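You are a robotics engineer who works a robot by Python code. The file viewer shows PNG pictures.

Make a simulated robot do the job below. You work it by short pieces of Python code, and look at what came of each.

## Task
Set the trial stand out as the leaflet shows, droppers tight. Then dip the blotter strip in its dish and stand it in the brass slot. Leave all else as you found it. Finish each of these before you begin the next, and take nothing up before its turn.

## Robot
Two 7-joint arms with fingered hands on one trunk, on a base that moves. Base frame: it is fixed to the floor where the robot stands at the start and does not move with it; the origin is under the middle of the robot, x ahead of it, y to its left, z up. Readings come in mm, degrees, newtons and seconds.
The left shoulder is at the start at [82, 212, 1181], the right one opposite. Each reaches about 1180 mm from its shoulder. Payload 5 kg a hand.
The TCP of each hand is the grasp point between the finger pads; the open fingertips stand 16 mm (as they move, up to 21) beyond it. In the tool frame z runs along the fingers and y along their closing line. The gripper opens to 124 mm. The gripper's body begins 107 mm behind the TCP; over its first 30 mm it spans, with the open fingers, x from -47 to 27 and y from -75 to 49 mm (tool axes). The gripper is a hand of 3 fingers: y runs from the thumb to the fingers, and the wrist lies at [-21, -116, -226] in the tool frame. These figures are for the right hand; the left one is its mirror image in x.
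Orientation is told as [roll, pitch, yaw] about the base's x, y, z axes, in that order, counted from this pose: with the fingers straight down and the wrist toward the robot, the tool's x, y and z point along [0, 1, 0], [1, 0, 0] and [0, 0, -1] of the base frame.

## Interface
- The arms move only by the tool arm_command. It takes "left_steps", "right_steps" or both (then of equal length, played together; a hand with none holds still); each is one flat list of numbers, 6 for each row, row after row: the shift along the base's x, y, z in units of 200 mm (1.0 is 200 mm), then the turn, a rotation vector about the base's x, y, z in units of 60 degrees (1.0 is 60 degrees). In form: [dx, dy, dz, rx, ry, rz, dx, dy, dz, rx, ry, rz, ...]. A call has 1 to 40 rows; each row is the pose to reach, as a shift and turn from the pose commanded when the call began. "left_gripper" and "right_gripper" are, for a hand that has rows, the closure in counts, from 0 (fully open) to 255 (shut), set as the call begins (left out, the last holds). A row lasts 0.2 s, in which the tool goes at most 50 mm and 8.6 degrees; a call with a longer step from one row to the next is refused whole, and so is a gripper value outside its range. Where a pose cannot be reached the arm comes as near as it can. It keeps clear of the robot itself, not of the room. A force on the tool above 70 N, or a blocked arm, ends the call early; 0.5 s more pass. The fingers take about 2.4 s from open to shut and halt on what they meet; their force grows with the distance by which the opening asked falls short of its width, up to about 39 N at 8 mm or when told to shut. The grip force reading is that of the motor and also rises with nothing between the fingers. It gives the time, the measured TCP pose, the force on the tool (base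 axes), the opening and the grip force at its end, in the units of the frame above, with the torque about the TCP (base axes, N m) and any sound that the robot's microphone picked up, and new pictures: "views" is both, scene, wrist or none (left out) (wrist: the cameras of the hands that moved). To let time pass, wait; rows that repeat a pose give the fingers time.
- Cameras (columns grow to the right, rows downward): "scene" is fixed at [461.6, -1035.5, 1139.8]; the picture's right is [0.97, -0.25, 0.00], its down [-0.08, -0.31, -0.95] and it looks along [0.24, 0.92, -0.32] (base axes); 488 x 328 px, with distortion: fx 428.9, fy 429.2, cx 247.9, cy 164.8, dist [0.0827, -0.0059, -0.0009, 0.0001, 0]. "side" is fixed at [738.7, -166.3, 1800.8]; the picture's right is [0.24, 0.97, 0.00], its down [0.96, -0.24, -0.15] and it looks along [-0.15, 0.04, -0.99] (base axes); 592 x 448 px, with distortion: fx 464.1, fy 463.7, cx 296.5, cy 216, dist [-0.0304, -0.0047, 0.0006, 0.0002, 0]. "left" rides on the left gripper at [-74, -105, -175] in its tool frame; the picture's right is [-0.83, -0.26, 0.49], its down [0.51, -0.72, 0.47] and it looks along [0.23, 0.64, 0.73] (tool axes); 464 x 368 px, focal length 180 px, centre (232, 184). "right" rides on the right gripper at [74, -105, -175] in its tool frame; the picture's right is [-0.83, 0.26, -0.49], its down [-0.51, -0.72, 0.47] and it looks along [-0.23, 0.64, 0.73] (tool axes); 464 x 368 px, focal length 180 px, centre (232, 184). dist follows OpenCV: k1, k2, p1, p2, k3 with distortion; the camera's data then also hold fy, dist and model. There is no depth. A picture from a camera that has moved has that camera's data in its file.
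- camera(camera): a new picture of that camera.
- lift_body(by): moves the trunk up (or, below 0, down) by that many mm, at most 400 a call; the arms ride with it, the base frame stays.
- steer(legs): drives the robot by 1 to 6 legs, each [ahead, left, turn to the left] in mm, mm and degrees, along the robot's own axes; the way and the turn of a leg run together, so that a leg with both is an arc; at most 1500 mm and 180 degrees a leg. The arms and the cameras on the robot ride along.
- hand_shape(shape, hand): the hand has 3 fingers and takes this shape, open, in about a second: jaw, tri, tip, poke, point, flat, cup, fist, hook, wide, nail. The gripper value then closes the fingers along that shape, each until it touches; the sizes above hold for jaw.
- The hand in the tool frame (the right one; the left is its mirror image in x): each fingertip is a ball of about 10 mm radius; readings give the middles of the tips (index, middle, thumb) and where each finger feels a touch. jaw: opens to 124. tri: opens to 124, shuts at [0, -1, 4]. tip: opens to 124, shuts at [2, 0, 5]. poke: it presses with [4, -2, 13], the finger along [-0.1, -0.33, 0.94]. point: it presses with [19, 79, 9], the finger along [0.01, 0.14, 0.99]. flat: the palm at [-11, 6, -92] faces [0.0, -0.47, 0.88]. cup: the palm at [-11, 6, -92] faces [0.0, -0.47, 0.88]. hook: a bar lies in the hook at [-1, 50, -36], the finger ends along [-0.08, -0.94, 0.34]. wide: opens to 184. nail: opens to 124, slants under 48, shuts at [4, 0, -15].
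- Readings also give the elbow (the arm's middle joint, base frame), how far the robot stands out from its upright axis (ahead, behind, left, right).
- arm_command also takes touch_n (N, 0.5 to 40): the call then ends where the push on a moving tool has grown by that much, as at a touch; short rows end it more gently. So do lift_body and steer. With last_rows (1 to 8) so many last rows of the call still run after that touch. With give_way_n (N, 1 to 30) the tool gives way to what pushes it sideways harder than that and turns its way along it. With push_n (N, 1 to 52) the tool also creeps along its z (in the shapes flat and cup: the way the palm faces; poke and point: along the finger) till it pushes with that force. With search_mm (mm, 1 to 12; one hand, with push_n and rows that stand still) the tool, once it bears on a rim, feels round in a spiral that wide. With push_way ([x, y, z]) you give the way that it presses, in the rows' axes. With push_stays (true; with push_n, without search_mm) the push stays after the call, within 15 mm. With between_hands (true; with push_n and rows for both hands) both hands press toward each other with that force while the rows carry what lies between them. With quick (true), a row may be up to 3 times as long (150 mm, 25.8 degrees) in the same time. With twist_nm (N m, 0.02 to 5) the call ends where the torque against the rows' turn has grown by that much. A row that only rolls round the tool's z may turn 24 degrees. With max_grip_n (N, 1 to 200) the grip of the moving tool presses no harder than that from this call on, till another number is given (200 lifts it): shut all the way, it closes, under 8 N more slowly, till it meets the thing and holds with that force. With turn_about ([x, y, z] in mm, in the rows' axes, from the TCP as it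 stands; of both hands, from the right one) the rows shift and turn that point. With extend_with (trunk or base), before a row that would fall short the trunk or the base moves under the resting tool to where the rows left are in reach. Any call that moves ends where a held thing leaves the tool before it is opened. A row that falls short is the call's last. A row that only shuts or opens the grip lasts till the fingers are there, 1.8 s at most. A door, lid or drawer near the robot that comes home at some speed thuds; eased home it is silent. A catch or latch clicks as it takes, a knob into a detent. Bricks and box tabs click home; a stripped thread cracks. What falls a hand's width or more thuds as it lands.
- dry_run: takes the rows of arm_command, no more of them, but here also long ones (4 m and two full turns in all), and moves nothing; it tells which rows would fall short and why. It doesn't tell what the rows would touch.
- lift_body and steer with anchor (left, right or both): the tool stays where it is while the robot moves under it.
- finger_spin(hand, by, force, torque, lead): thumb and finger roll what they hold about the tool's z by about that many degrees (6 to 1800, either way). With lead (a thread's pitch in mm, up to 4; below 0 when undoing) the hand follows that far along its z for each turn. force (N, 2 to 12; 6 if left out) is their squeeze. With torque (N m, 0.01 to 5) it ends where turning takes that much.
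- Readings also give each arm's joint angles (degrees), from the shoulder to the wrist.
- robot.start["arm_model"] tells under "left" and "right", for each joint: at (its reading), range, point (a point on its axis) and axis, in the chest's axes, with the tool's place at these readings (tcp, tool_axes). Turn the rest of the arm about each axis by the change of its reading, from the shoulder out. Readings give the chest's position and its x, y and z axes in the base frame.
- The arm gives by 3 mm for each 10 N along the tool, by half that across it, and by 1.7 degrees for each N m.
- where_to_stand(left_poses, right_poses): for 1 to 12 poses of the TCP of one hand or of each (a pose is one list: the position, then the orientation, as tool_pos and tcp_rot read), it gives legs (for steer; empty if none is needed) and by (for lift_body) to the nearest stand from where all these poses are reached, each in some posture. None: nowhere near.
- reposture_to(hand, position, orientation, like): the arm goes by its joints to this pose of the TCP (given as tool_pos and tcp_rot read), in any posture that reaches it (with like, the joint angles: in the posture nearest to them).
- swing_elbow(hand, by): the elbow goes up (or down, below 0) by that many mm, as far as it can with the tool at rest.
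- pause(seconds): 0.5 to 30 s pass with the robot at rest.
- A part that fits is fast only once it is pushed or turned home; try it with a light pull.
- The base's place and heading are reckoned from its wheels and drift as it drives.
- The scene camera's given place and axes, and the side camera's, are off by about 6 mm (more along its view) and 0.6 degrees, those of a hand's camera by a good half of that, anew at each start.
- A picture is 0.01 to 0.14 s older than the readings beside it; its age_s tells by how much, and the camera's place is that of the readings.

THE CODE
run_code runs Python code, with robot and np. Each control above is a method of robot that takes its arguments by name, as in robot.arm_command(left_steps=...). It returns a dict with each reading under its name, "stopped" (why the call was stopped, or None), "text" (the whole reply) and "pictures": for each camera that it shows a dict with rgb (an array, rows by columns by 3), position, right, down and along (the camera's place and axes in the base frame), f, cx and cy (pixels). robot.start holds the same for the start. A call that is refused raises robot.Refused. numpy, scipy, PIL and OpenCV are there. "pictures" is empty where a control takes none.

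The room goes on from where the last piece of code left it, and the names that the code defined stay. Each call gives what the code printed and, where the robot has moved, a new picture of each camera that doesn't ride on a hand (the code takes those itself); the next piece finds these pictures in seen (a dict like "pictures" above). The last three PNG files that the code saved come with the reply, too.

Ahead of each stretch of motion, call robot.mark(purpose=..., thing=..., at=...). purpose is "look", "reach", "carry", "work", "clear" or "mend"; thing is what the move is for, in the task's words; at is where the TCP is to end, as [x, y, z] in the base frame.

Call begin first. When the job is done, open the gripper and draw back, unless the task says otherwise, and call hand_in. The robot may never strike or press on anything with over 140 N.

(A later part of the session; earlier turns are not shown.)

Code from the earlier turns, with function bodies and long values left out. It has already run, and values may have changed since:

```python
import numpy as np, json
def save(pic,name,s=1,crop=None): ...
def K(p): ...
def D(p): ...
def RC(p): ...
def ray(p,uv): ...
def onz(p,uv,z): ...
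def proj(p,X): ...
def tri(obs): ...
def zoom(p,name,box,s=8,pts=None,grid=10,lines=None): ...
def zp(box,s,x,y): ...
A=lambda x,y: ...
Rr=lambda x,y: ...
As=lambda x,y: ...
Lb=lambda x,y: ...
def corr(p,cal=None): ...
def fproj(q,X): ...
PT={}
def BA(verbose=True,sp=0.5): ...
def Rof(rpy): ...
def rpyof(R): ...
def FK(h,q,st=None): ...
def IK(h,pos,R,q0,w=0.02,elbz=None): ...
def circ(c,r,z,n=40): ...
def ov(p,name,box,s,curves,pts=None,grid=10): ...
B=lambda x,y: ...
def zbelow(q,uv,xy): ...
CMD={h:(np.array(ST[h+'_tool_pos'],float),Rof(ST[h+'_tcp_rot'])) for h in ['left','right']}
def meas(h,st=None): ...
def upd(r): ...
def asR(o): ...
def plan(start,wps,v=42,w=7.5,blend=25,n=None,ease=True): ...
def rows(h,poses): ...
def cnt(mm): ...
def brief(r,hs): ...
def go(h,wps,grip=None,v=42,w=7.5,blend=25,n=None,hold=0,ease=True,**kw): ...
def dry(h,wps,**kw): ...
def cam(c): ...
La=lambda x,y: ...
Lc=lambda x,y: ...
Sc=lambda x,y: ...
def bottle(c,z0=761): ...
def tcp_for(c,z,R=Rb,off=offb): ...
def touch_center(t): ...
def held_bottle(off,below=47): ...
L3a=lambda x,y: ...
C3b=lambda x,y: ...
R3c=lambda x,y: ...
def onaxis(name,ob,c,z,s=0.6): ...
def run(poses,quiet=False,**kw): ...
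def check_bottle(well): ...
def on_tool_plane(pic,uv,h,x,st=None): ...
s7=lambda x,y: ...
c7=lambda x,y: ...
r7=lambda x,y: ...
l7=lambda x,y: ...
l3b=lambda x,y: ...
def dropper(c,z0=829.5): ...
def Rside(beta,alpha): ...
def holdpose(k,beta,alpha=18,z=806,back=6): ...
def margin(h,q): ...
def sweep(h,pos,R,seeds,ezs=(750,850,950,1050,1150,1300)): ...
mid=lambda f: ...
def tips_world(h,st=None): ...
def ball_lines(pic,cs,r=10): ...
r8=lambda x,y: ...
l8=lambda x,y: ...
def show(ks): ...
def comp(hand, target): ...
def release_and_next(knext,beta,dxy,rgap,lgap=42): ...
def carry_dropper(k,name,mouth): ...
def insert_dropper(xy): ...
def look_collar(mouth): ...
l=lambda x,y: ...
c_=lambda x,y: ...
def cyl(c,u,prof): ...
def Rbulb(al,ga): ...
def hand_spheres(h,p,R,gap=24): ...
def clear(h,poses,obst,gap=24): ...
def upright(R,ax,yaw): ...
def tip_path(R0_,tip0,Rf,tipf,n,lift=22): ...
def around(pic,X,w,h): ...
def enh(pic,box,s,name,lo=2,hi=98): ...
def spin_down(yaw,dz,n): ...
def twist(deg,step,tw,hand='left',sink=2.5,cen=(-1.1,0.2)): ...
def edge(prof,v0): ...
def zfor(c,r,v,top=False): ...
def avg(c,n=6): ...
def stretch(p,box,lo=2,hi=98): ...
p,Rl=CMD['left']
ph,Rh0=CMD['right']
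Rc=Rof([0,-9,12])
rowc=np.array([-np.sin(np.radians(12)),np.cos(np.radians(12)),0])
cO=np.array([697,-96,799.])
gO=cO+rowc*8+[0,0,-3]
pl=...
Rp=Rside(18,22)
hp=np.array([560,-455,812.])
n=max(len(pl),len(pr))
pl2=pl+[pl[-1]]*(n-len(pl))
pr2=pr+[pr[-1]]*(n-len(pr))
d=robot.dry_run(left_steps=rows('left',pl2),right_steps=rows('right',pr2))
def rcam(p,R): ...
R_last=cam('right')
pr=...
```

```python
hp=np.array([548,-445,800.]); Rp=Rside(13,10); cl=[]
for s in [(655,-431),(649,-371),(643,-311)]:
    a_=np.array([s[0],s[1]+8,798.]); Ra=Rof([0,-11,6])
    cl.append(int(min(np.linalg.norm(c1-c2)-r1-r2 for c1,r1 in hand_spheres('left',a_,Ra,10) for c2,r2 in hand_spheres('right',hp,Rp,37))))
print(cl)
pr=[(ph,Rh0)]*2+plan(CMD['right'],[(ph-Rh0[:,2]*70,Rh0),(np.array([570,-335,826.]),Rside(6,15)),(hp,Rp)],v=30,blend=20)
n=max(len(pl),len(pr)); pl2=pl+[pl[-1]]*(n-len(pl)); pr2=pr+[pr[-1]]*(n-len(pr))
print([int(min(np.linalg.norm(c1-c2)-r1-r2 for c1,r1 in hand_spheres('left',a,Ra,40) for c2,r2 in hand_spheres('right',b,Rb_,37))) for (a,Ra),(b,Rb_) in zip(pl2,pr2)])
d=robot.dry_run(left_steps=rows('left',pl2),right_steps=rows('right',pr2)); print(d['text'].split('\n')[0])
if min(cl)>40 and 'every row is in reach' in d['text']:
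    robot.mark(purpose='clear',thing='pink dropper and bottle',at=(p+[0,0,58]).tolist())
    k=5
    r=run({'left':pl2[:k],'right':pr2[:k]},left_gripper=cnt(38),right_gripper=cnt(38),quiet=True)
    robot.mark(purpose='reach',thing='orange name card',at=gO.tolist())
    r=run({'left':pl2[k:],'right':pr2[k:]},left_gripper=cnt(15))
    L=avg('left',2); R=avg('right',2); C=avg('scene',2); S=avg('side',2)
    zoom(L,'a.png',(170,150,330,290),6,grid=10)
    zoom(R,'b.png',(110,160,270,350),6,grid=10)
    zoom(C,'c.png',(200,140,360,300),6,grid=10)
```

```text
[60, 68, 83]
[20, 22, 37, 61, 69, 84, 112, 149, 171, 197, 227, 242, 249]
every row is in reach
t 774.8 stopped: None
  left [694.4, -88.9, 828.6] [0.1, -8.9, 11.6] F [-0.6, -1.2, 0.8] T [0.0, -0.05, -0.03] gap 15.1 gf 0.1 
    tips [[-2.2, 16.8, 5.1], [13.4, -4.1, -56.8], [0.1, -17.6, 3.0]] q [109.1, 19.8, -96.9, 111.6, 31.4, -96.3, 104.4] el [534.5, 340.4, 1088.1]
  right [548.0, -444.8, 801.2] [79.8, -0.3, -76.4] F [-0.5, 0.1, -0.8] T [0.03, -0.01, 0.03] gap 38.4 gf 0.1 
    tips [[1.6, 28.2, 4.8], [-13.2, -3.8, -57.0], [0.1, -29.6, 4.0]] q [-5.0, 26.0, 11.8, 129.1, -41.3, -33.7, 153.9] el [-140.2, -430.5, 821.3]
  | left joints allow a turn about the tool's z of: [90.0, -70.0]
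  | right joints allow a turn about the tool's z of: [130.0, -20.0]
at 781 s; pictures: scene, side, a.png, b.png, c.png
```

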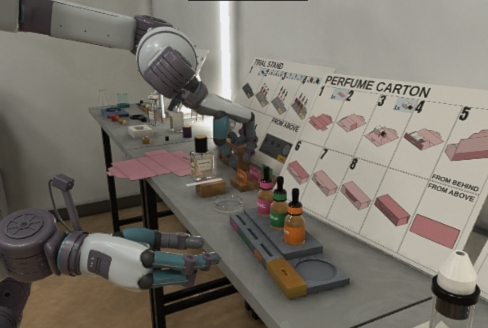

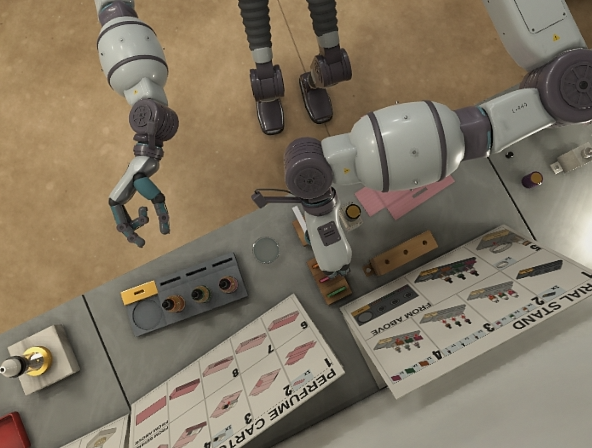

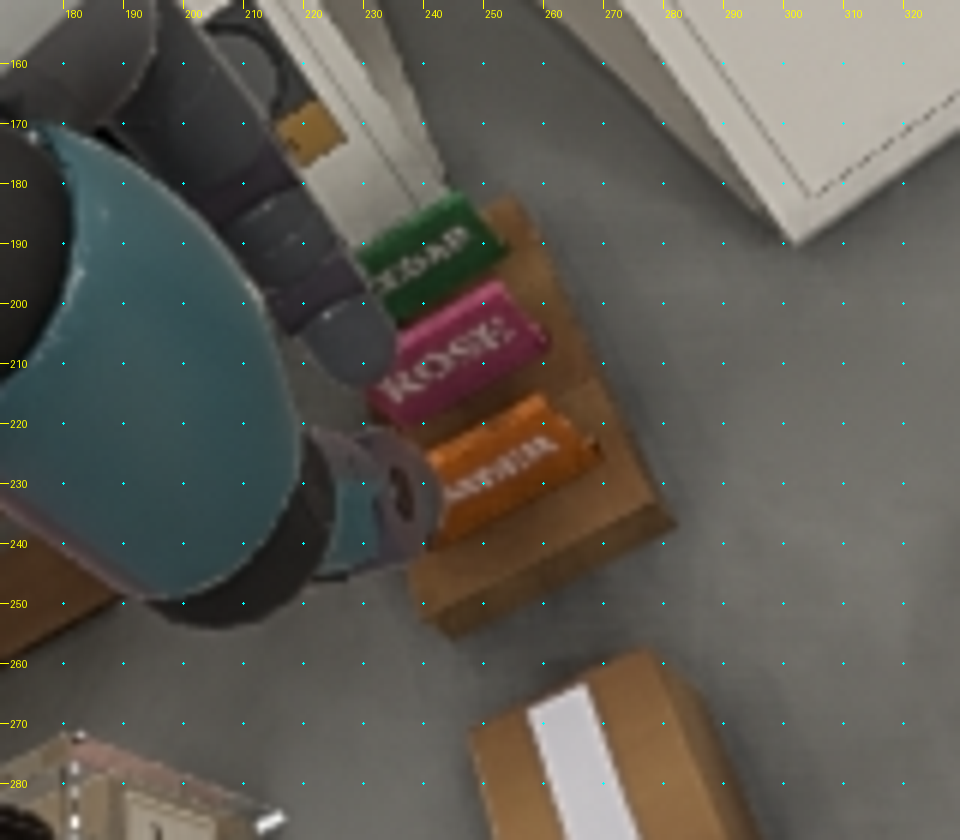

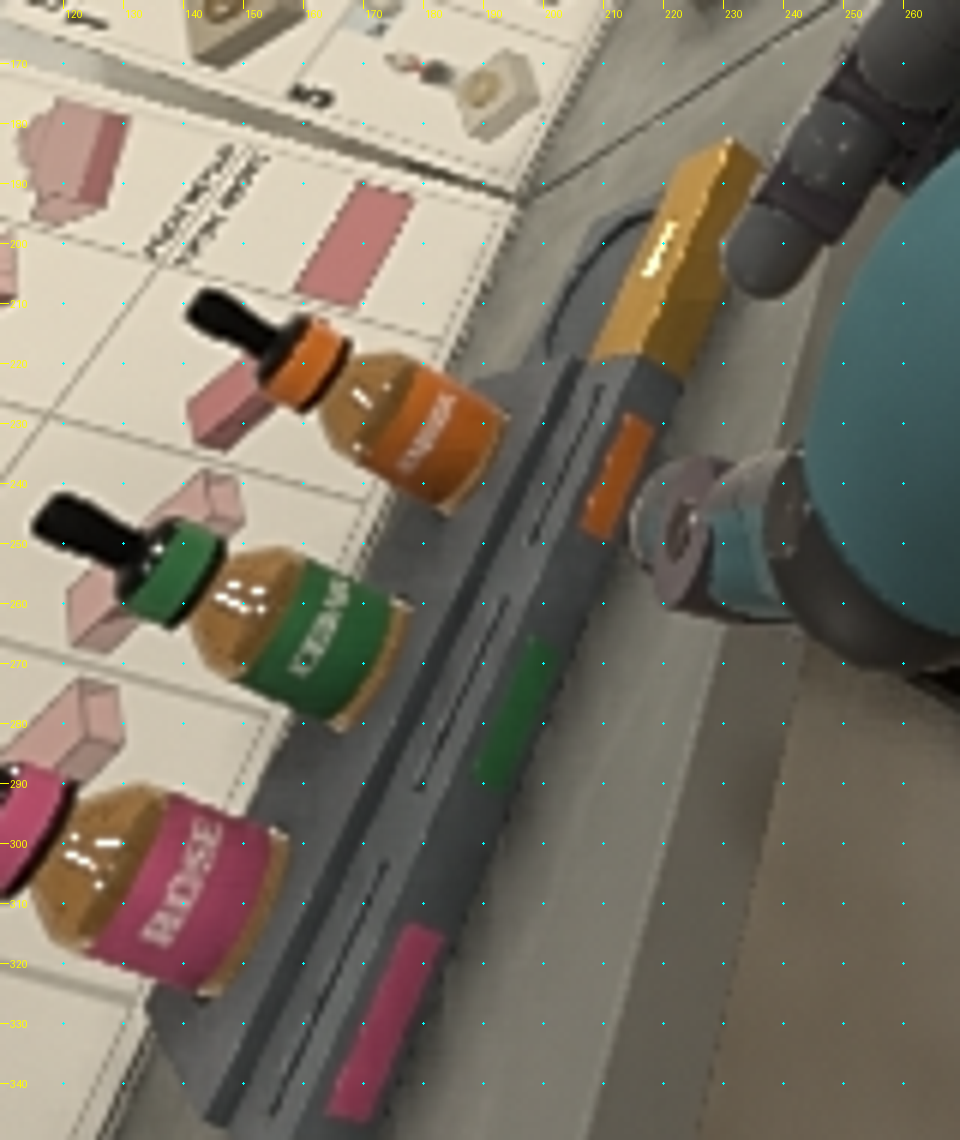

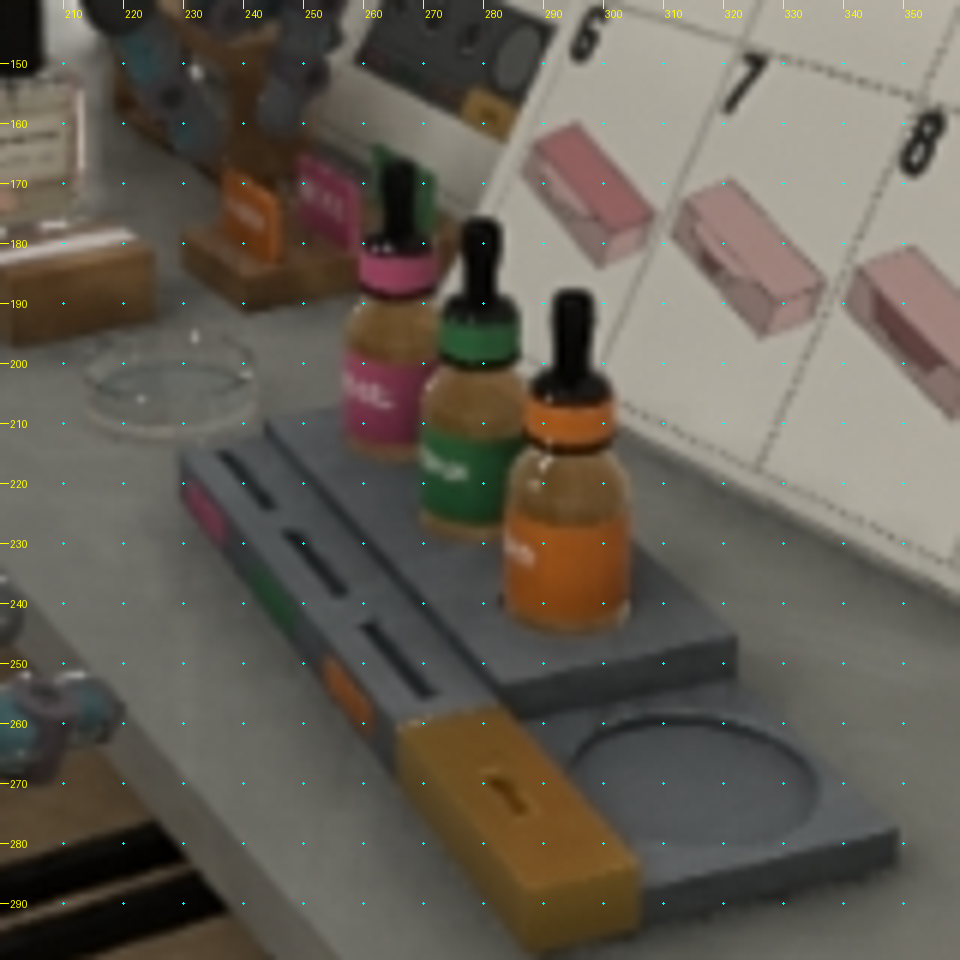

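```python
def rect(c,yaw,t,w,z):
    a=np.radians(yaw); ex=np.array([np.cos(a),np.sin(a),0]); ey=np.array([-np.sin(a),np.cos(a),0]); c=np.array([c[0],c[1],z])
    return np.array([c+sx*t/2*ex+sy*w/2*ey for sx,sy in[(-1,-1),(1,-1),(1,1),(-1,1),(-1,-1)]])
def boxw(c,yaw,t,w,z0,z1):
    A=rect(c,yaw,t,w,z0); B=rect(c,yaw,t,w,z1); return [A,B]+[np.array([A[i],B[i]]) for i in range(4)]
CARD={'O':(696.7,-96.8),'P':(730.4,-89.8),'G':(764.6,-82.6)}
cvc=sum([boxw(CARD[k],12,3,42,771,799.5) for k in 'OPG'],[])
ov(L,'a.png',(220,175,285,250),13,cvc,grid=5)
SL={'O':(655.1,-431.3),'G':(649,-371.7),'P':(642.8,-311.1)}
cvs=[rect(SL[k],5.8,5,45,777) for k in 'OGP']+[rect((662.5,-502.2),5.8,4,20,778)]
ov(C,'b.png',(225,208,305,285),12,cvs,grid=5)
ov(S,'c.png',(120,248,240,305),9,cvs,grid=5)
```

```text
at 781 s; pictures: a.png, b.png, c.png
```

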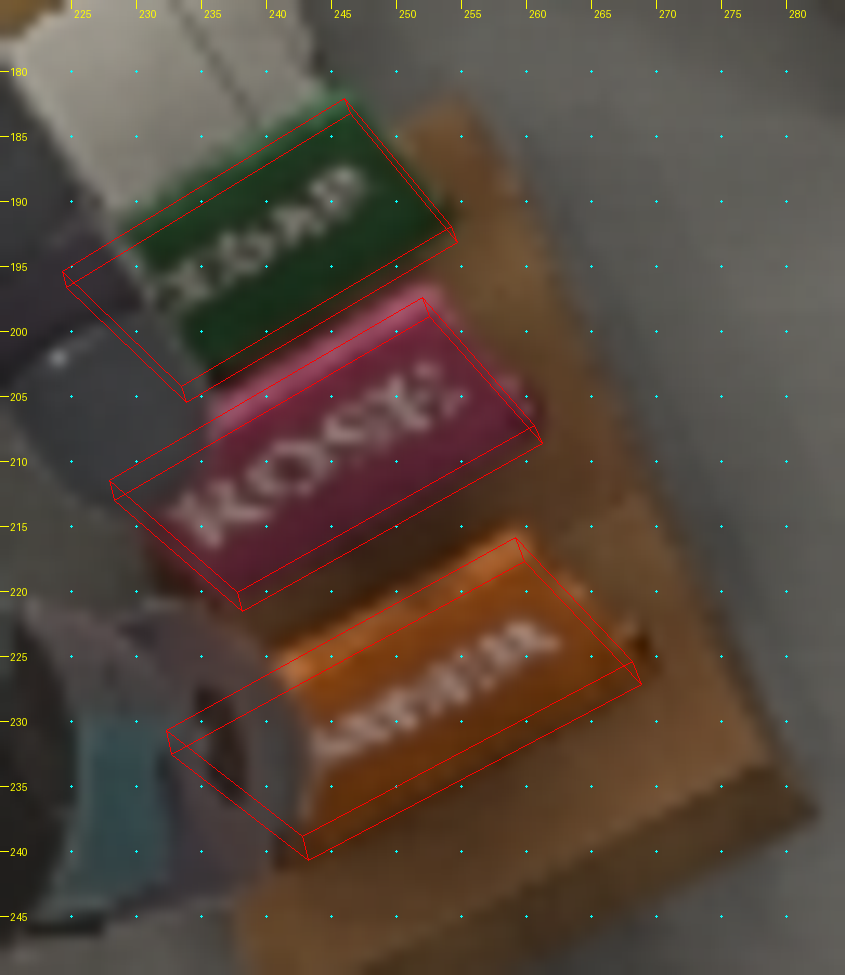

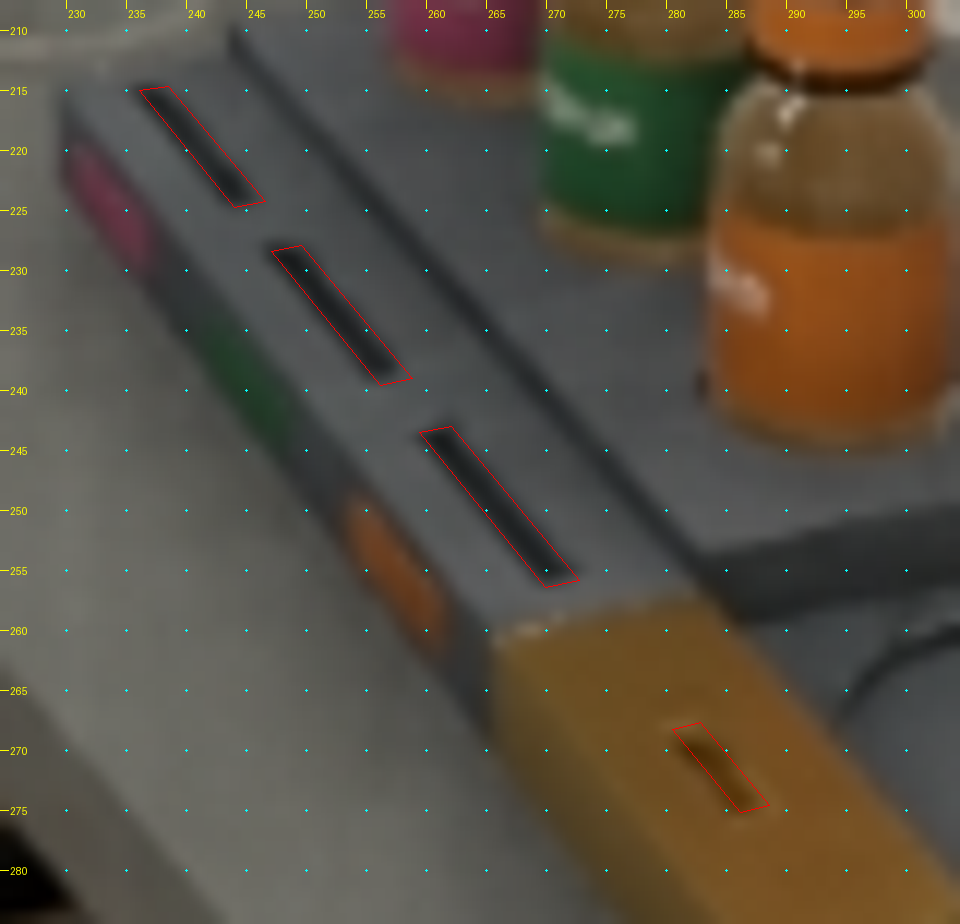

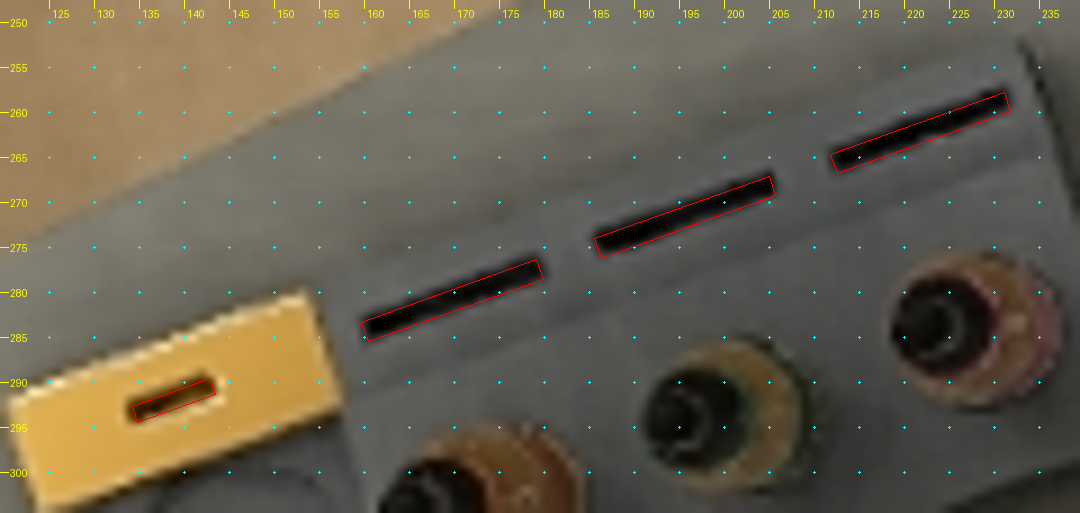

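```python
CARD={'O':(697.4,-97.2),'P':(731.1,-90.2),'G':(765.2,-82.9)}
def cardgrip(k,off=8,z=796.5): return np.r_[CARD[k],z]+rowc*off-[0.6,0.1,0]
g=cardgrip('O'); print(g,CMD['left'][0])
t=g+[0.3,0,0]
ps=[(np.array([t[0],t[1],z]),Rc) for z in (822,814,807,801,798,t[2])]
r=run({'left':ps},touch_n=3)
if not r['stopped']:
    e=meas('left')[0]-g; print('err',e)
    t=CMD['left'][0]-np.clip(e,-2,2)*0.7
    r=run({'left':[(t,Rc)]*3},left_gripper=255,max_grip_n=12)
    L=avg('left',2); C=avg('scene',2)
    cvc=sum([boxw(CARD[k],12,3,42,771,799.5) for k in 'OPG'],[])
    ov(L,'a.png',(205,175,285,250),12,cvc,grid=5)
    ov(C,'b.png',(215,140,275,200),15,cvc,grid=5)
```

```text
[695.13670647 -89.47481919 796.5       ] [695.33670647 -88.17481919 828.        ]
t 787.3 stopped: None
  left [693.5, -92.2, 797.9] [0.1, -8.9, 11.6] F [0.2, -0.6, 0.0] T [0.02, 0.02, 0.01] gap 15.1 gf 0.0 
    tips [[-2.2, 16.8, 5.1], [13.4, -4.1, -56.8], [0.1, -17.6, 3.0]] q [107.4, 19.3, -98.7, 109.9, 29.2, -94.7, 105.4] el [532.2, 336.2, 1071.5]
  | left joints allow a turn about the tool's z of: [90.0, -70.0]
err [-1.63670647 -2.72518081  1.4       ]
t 788.8 stopped: None
  left [696.6, -89.5, 796.7] [0.1, -8.9, 11.6] F [-0.4, -0.7, 0.2] T [-0.03, 0.0, -0.03] gap 0.2 gf 11.7 
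    tips [[-3.3, 8.8, 5.6], [13.4, -4.1, -56.8], [-0.3, -12.8, 3.5]] q [107.3, 19.6, -98.7, 109.8, 29.1, -94.5, 105.2] el [530.3, 336.0, 1072.2]
  | left_mean force: [-0.2, 0.06, 0.26]
  | left_touch: [[-3.1, 1.7, 3.9], -, [0.0, -3.9, 5.0]]
  | right_mean force: [0.1, -0.33, -0.51]
  | left joints allow a turn about the tool's z of: [90.0, -70.0]
at 792 s; pictures: scene, side, a.png, b.png
```

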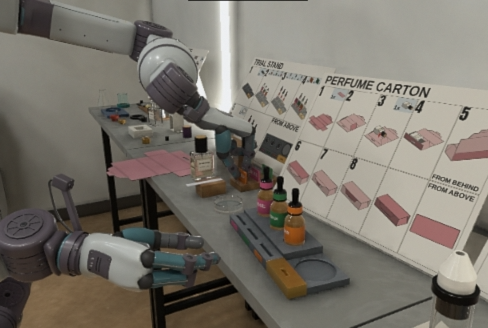

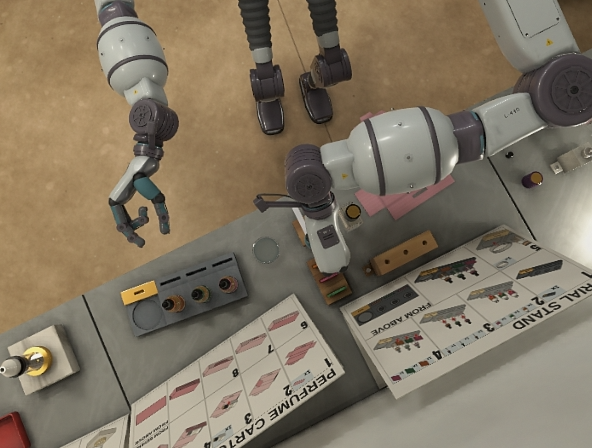

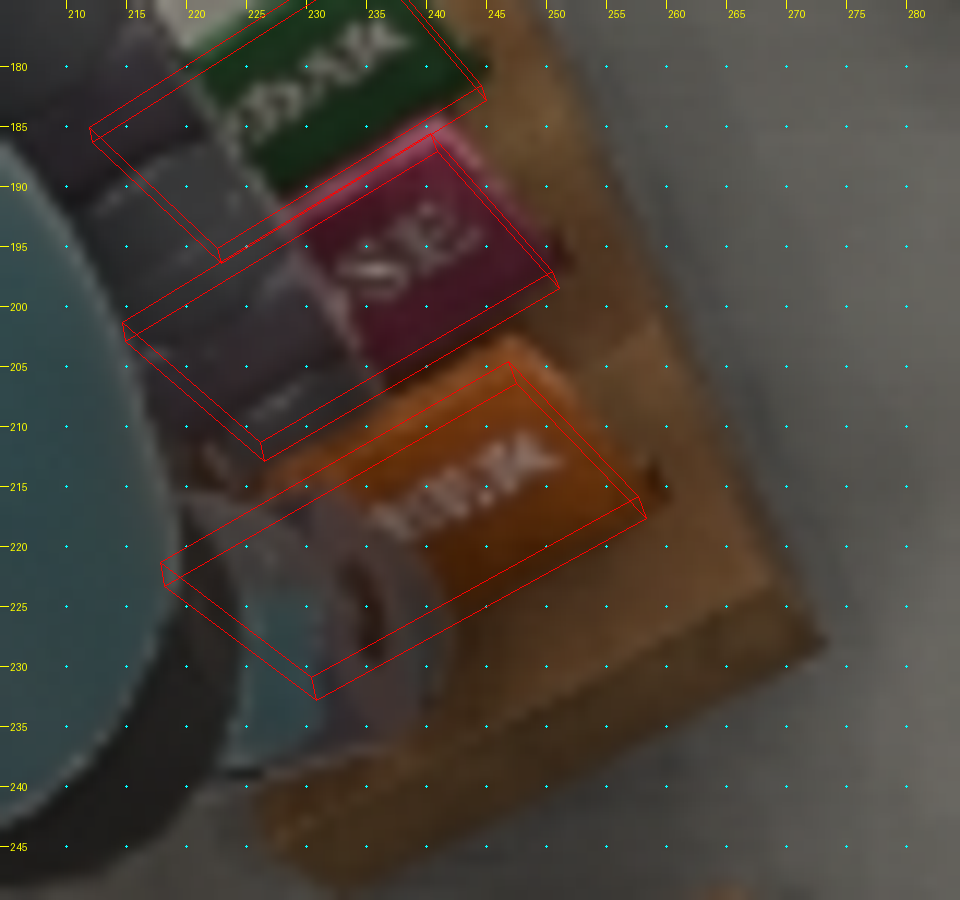

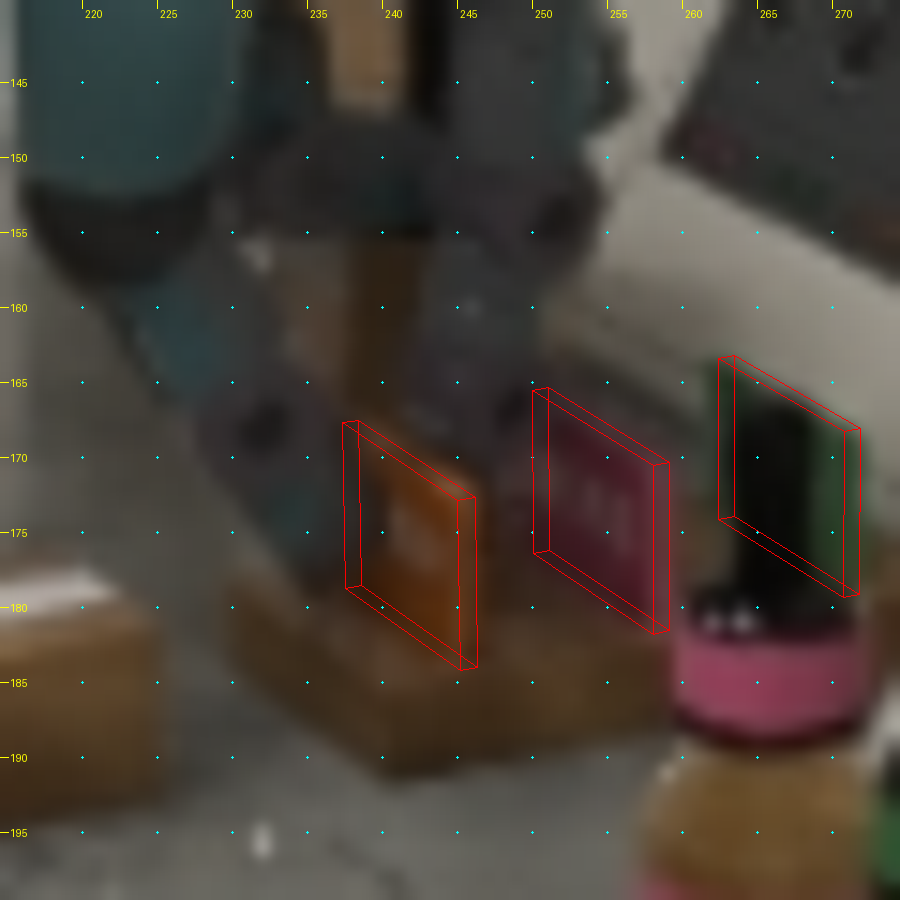

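```python
Rk=Rof([0,-9,5.8]); rows_=np.array([-np.sin(np.radians(5.8)),np.cos(np.radians(5.8)),0]); nrm=np.array([rows_[1],-rows_[0],0])
def slotpose(k,z,off=8): return np.r_[SL[k],z]+rows_*off+[0.5,0,0]
def carry_card(k,name,zs=821):
    p=CMD['left'][0]; t=slotpose(k,zs)
    ps=[(p+[0,0,4],Rc),(p+[0,0,13],Rc)]+plan((p+[0,0,13],Rc),[(p+[0,0,45],Rc),([655,-200,848],Rof([0,-9,9])),([624,-280,846],Rk)]+([(t+[-20,25,22],Rk)] if k!='P' else [])+[(t+[-3,0,14],Rk),(t,Rk)],v=38,blend=16)
    d=robot.dry_run(left_steps=rows('left',ps)); print(len(ps),d['text'].split('\n')[0])
    if 'every row is in reach' not in d['text']: return
    robot.mark(purpose='carry',thing=name+' name card',at=slotpose(k,801).tolist())
    return run({'left':ps})
def heldcard(dx=0,dy=0,yaw=5.8,off=8,h=36,ztop=3,tilt=0):
    p=meas('left')[0]; c=p-rows_*off-[0.5,0,0]+[dx,dy,0]
    A=rect(c,yaw,3,42,p[2]+ztop); B=rect(c+nrm*np.tan(np.radians(tilt))*h,yaw,3,42,p[2]+ztop-h)
    return [A,B]+[np.array([A[i],B[i]]) for i in range(4)]
def lookcard(k,cv=None,n=2):
    global L,R,C
    L=avg('left',n); R=avg('right',n); C=avg('scene',n); cv=(heldcard() if cv is None else cv)+[rect(SL[k],5.8,5,45,777)]
    X=np.r_[SL[k],795]
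    ov(L,'a.png',around(L,X,70,70),14,cv,grid=5); ov(R,'b.png',around(R,X,70,70),14,cv,grid=5); ov(C,'c.png',around(C,X,56,56),17,cv,grid=5)
r=carry_card('O','orange')
lookcard('O')
```

```text
15 every row is in reach
t 800.3 stopped: None
  left [654.8, -426.3, 821.9] [0.3, -9.0, 5.5] F [0.2, 0.3, 0.4] T [0.03, 0.03, -0.02] gap 0.1 gf 12.1 
    tips [[-2.8, 7.3, 5.1], [10.9, -2.5, -70.9], [-0.1, -10.8, 2.8]] q [104.6, -19.0, -94.1, 74.6, 29.5, -95.4, 98.9] el [504.0, 20.4, 1060.5]
  | left_touch: [[-2.6, 1.5, 3.7], -, [-1.4, -3.1, 4.0]]
  | left joints allow a turn about the tool's z of: [150.0, -10.0]
at 805 s; pictures: scene, side, a.png, b.png, c.png
```

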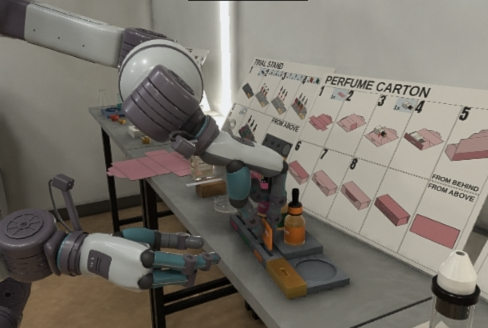

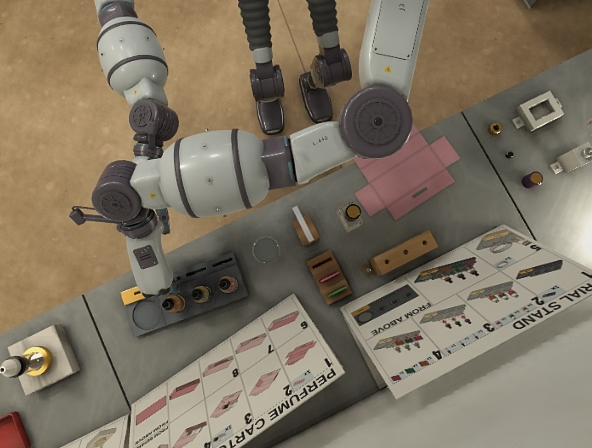

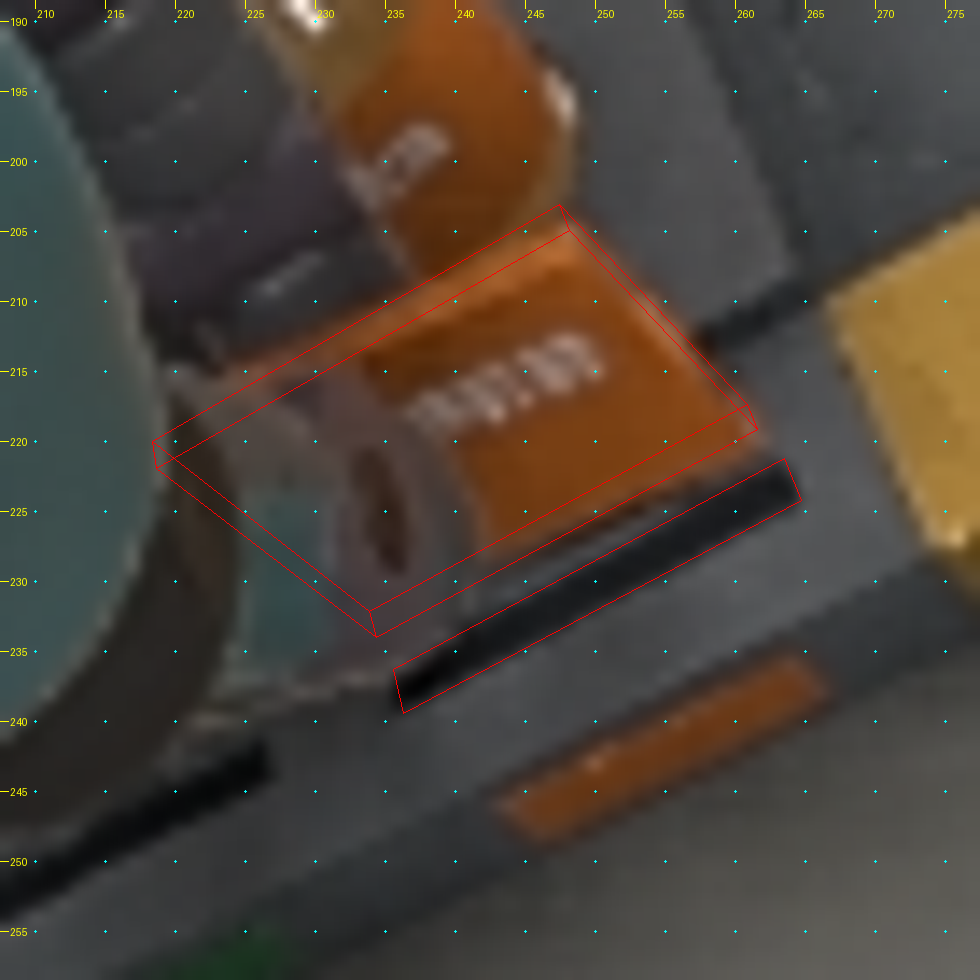

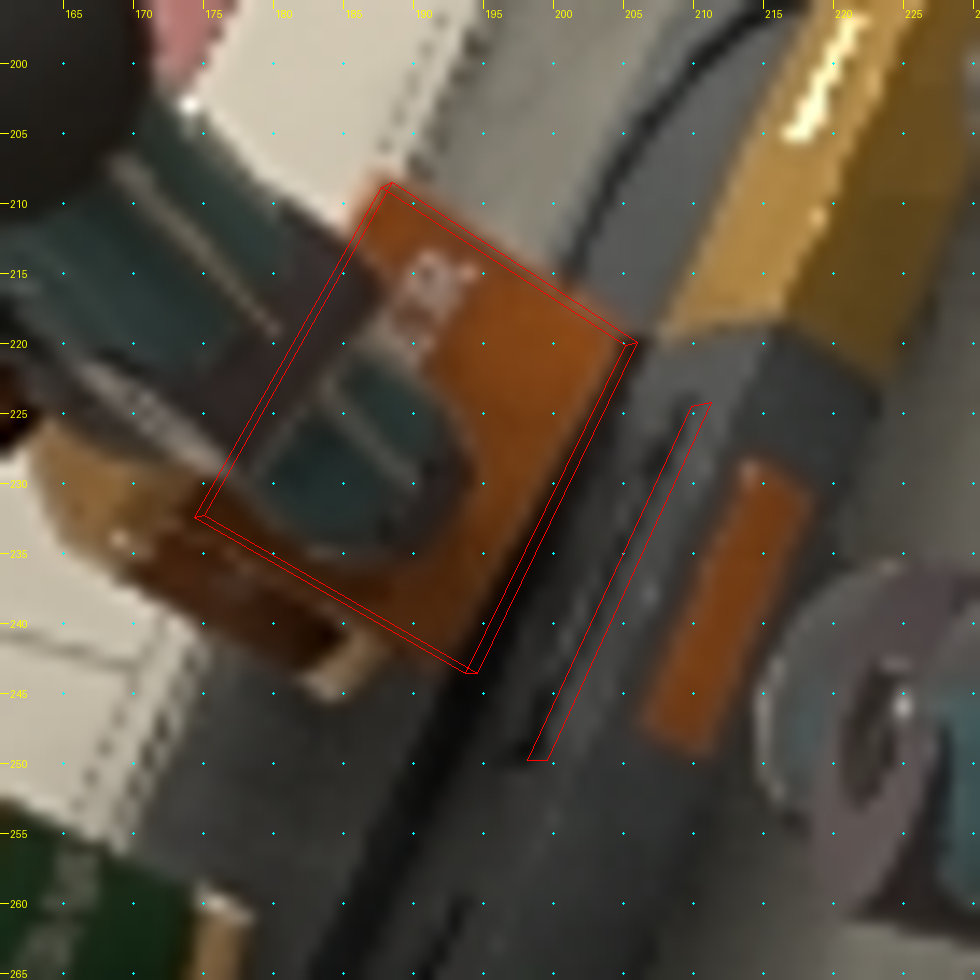

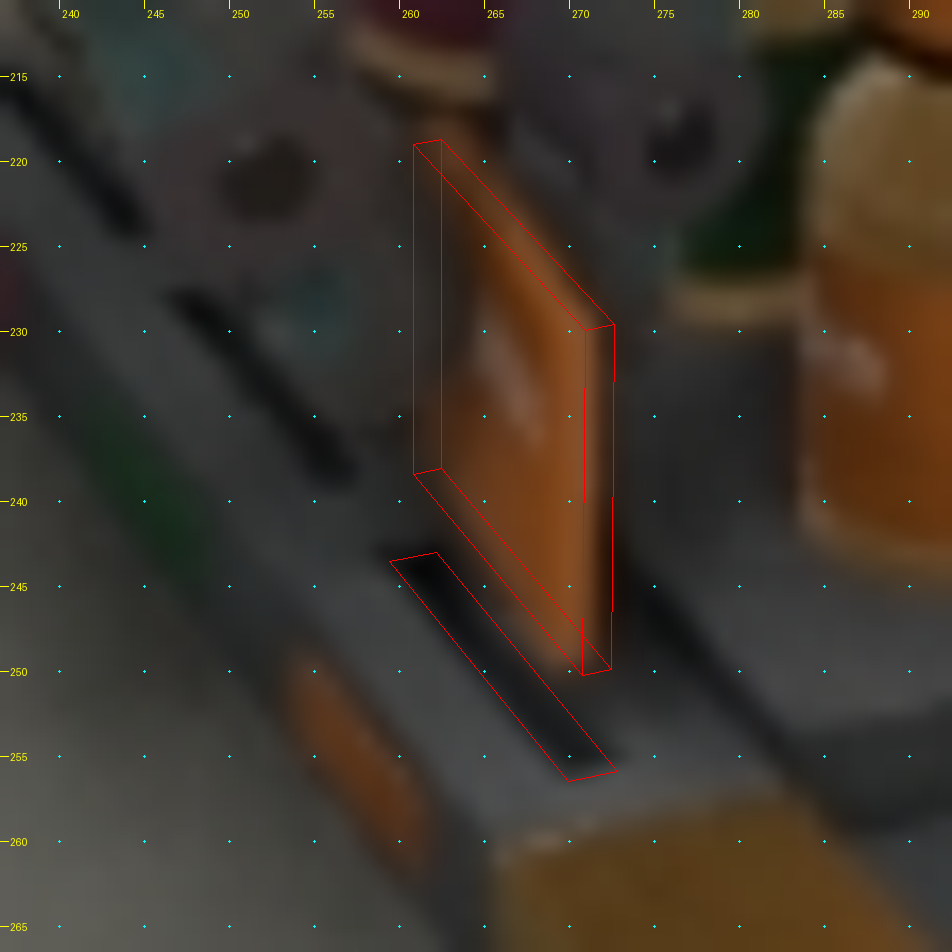

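```python
Rk2=Rof([0,-9,8.8]); p=CMD['left'][0]; t=p+[-0.9,3.5,-10.3]
r=run({'left':[(p+[-0.6,2.5,-4],Rof([0,-9,8])),(t+[0,0,2],Rk2),(t,Rk2)]})
def target_card(k,zb,h=36): return boxw(SL[k],5.8,3,42,zb,zb+h)
lookcard('O',target_card('O',779.3))
```

```text
t 810.7 stopped: None
  left [653.4, -420.7, 811.2] [0.1, -9.0, 8.1] F [0.1, 0.3, -0.1] T [0.03, -0.02, -0.04] gap 0.1 gf 11.9 
    tips [[-2.9, 8.0, 4.9], [10.9, -2.5, -70.9], [-0.1, -10.8, 2.8]] q [103.5, -19.3, -94.4, 73.8, 28.7, -96.7, 100.8] el [499.1, 19.9, 1049.8]
  | left_touch: [[-2.6, 1.4, 3.5], -, [-0.9, -2.9, 4.0]]
  | left joints allow a turn about the tool's z of: [150.0, -10.0]
at 816 s; pictures: scene, side, a.png, b.png, c.png
```

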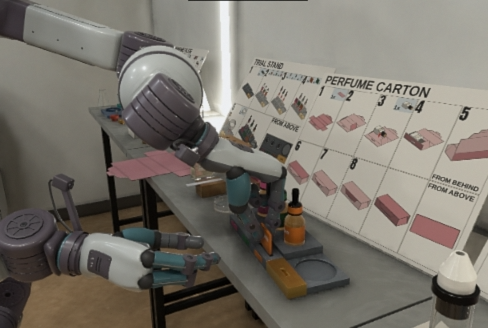

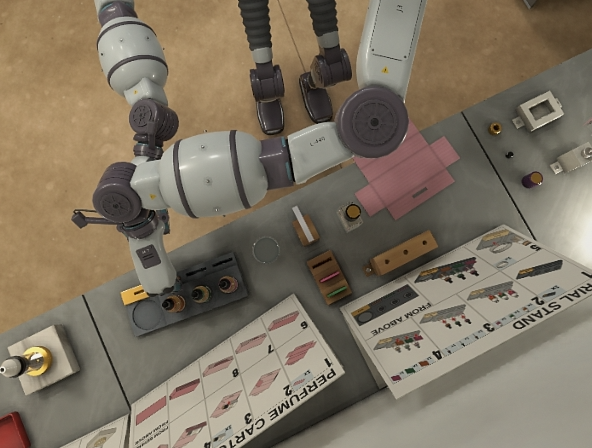

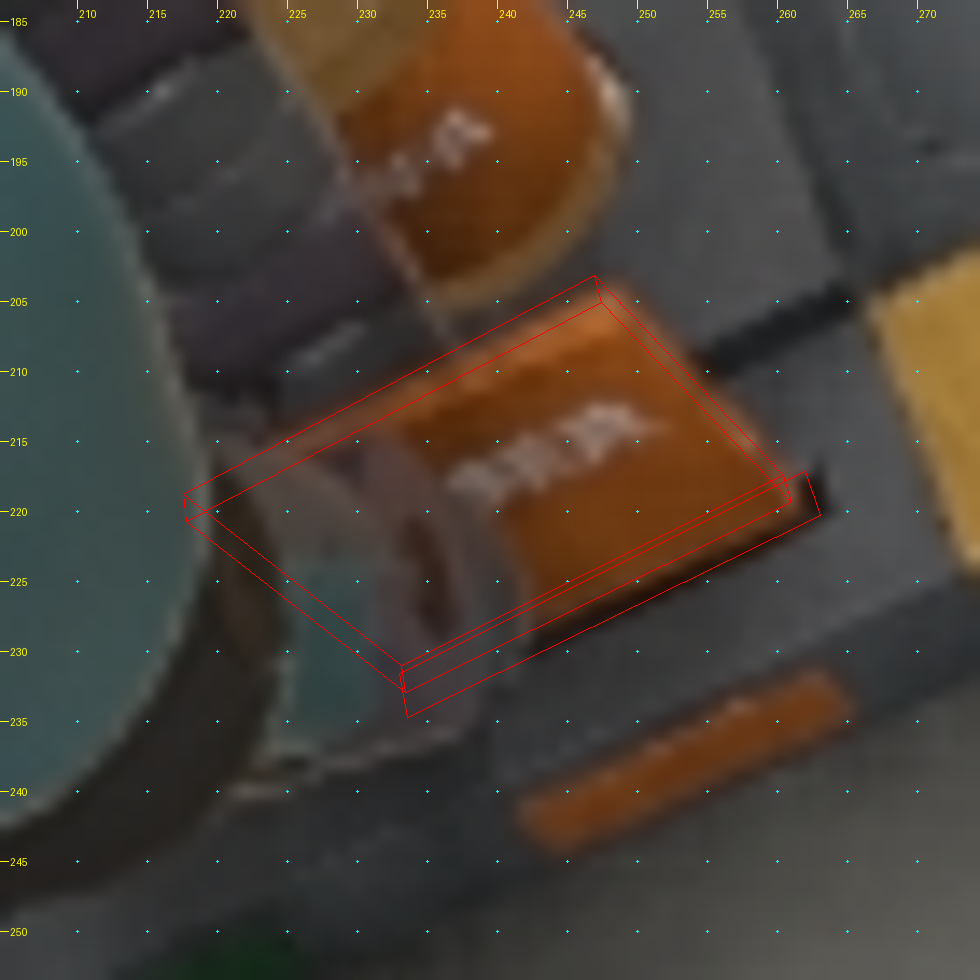

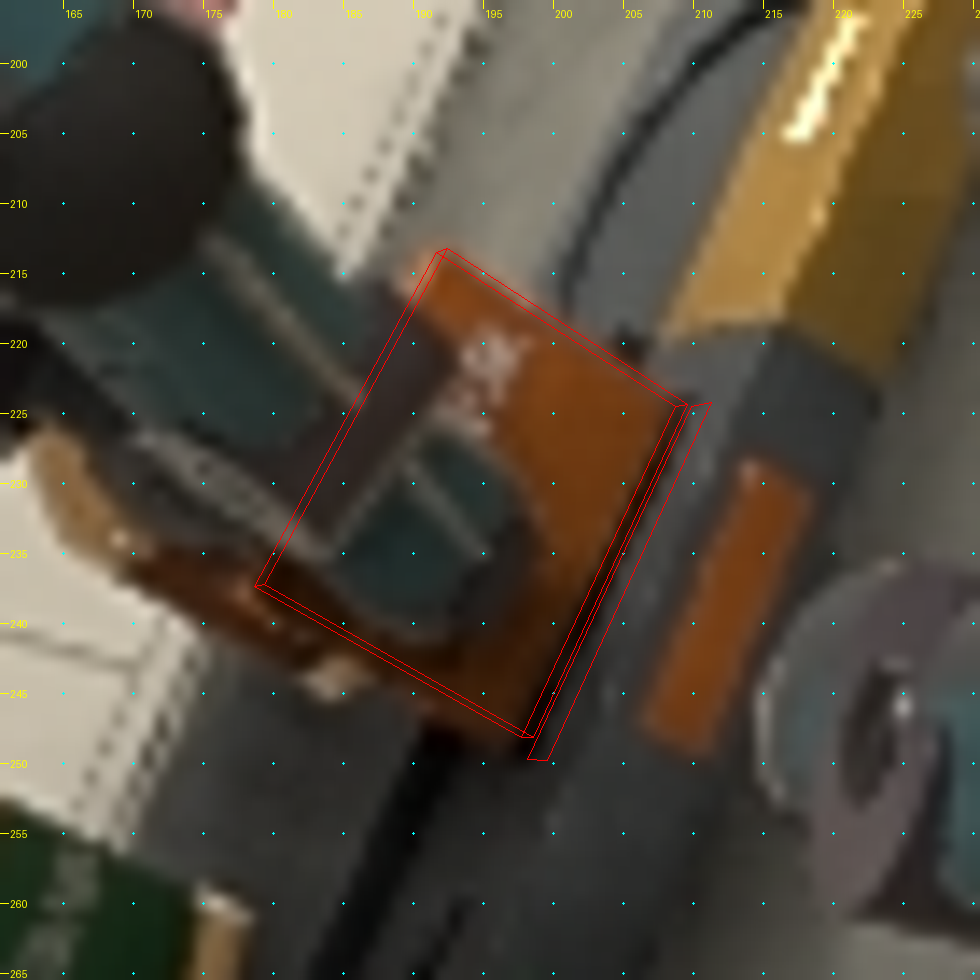

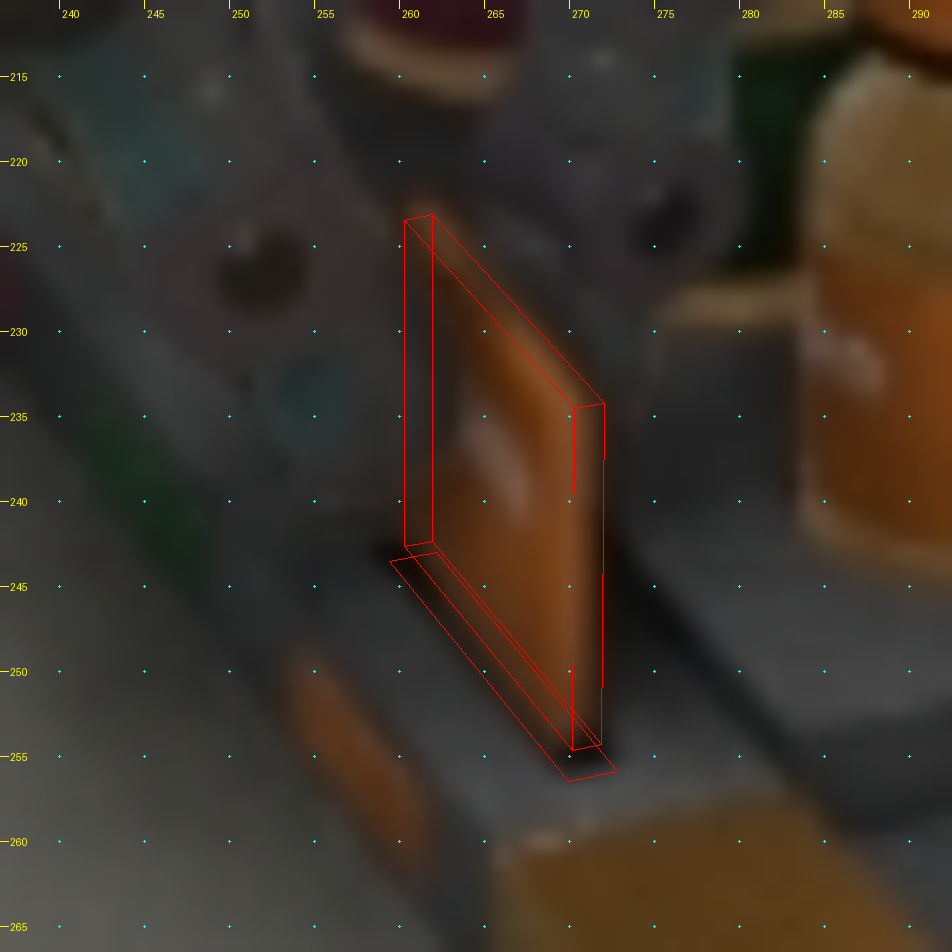

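```python
p=CMD['left'][0]
r=run({'left':[(p+[0,0,-2.0*i],Rk2) for i in range(1,11)]},touch_n=3)
lookcard('O',target_card('O',767),n=1)
```

```text
t 822.2 stopped: stopped in row 9 (left hand): the force on the tool changed by as much as was asked; the commanded pose now lies on the row's line, as far along as the tool got
  left [654.1, -421.7, 797.7] [0.2, -8.8, 8.3] F [1.0, -0.5, 0.9] T [0.01, 0.02, 0.0] gap 0.1 gf 11.7 
    tips [[-2.9, 8.0, 4.9], [10.9, -2.5, -70.9], [-0.8, -11.0, 2.9]] q [100.0, -19.3, -92.8, 72.8, 24.9, -96.9, 98.9] el [493.5, 20.8, 1029.7]
  | left_touch: [[-2.7, 0.9, 3.7], -, [-2.6, -3.8, 5.0]]
  | left joints allow a turn about the tool's z of: [150.0, -10.0]
  | stopped in row 9 (left hand): the force on the tool changed by as much as was asked; the commanded pose now lies on the row's line, as far along as the tool got
at 825 s; pictures: scene, side, a.png, b.png, c.png
```

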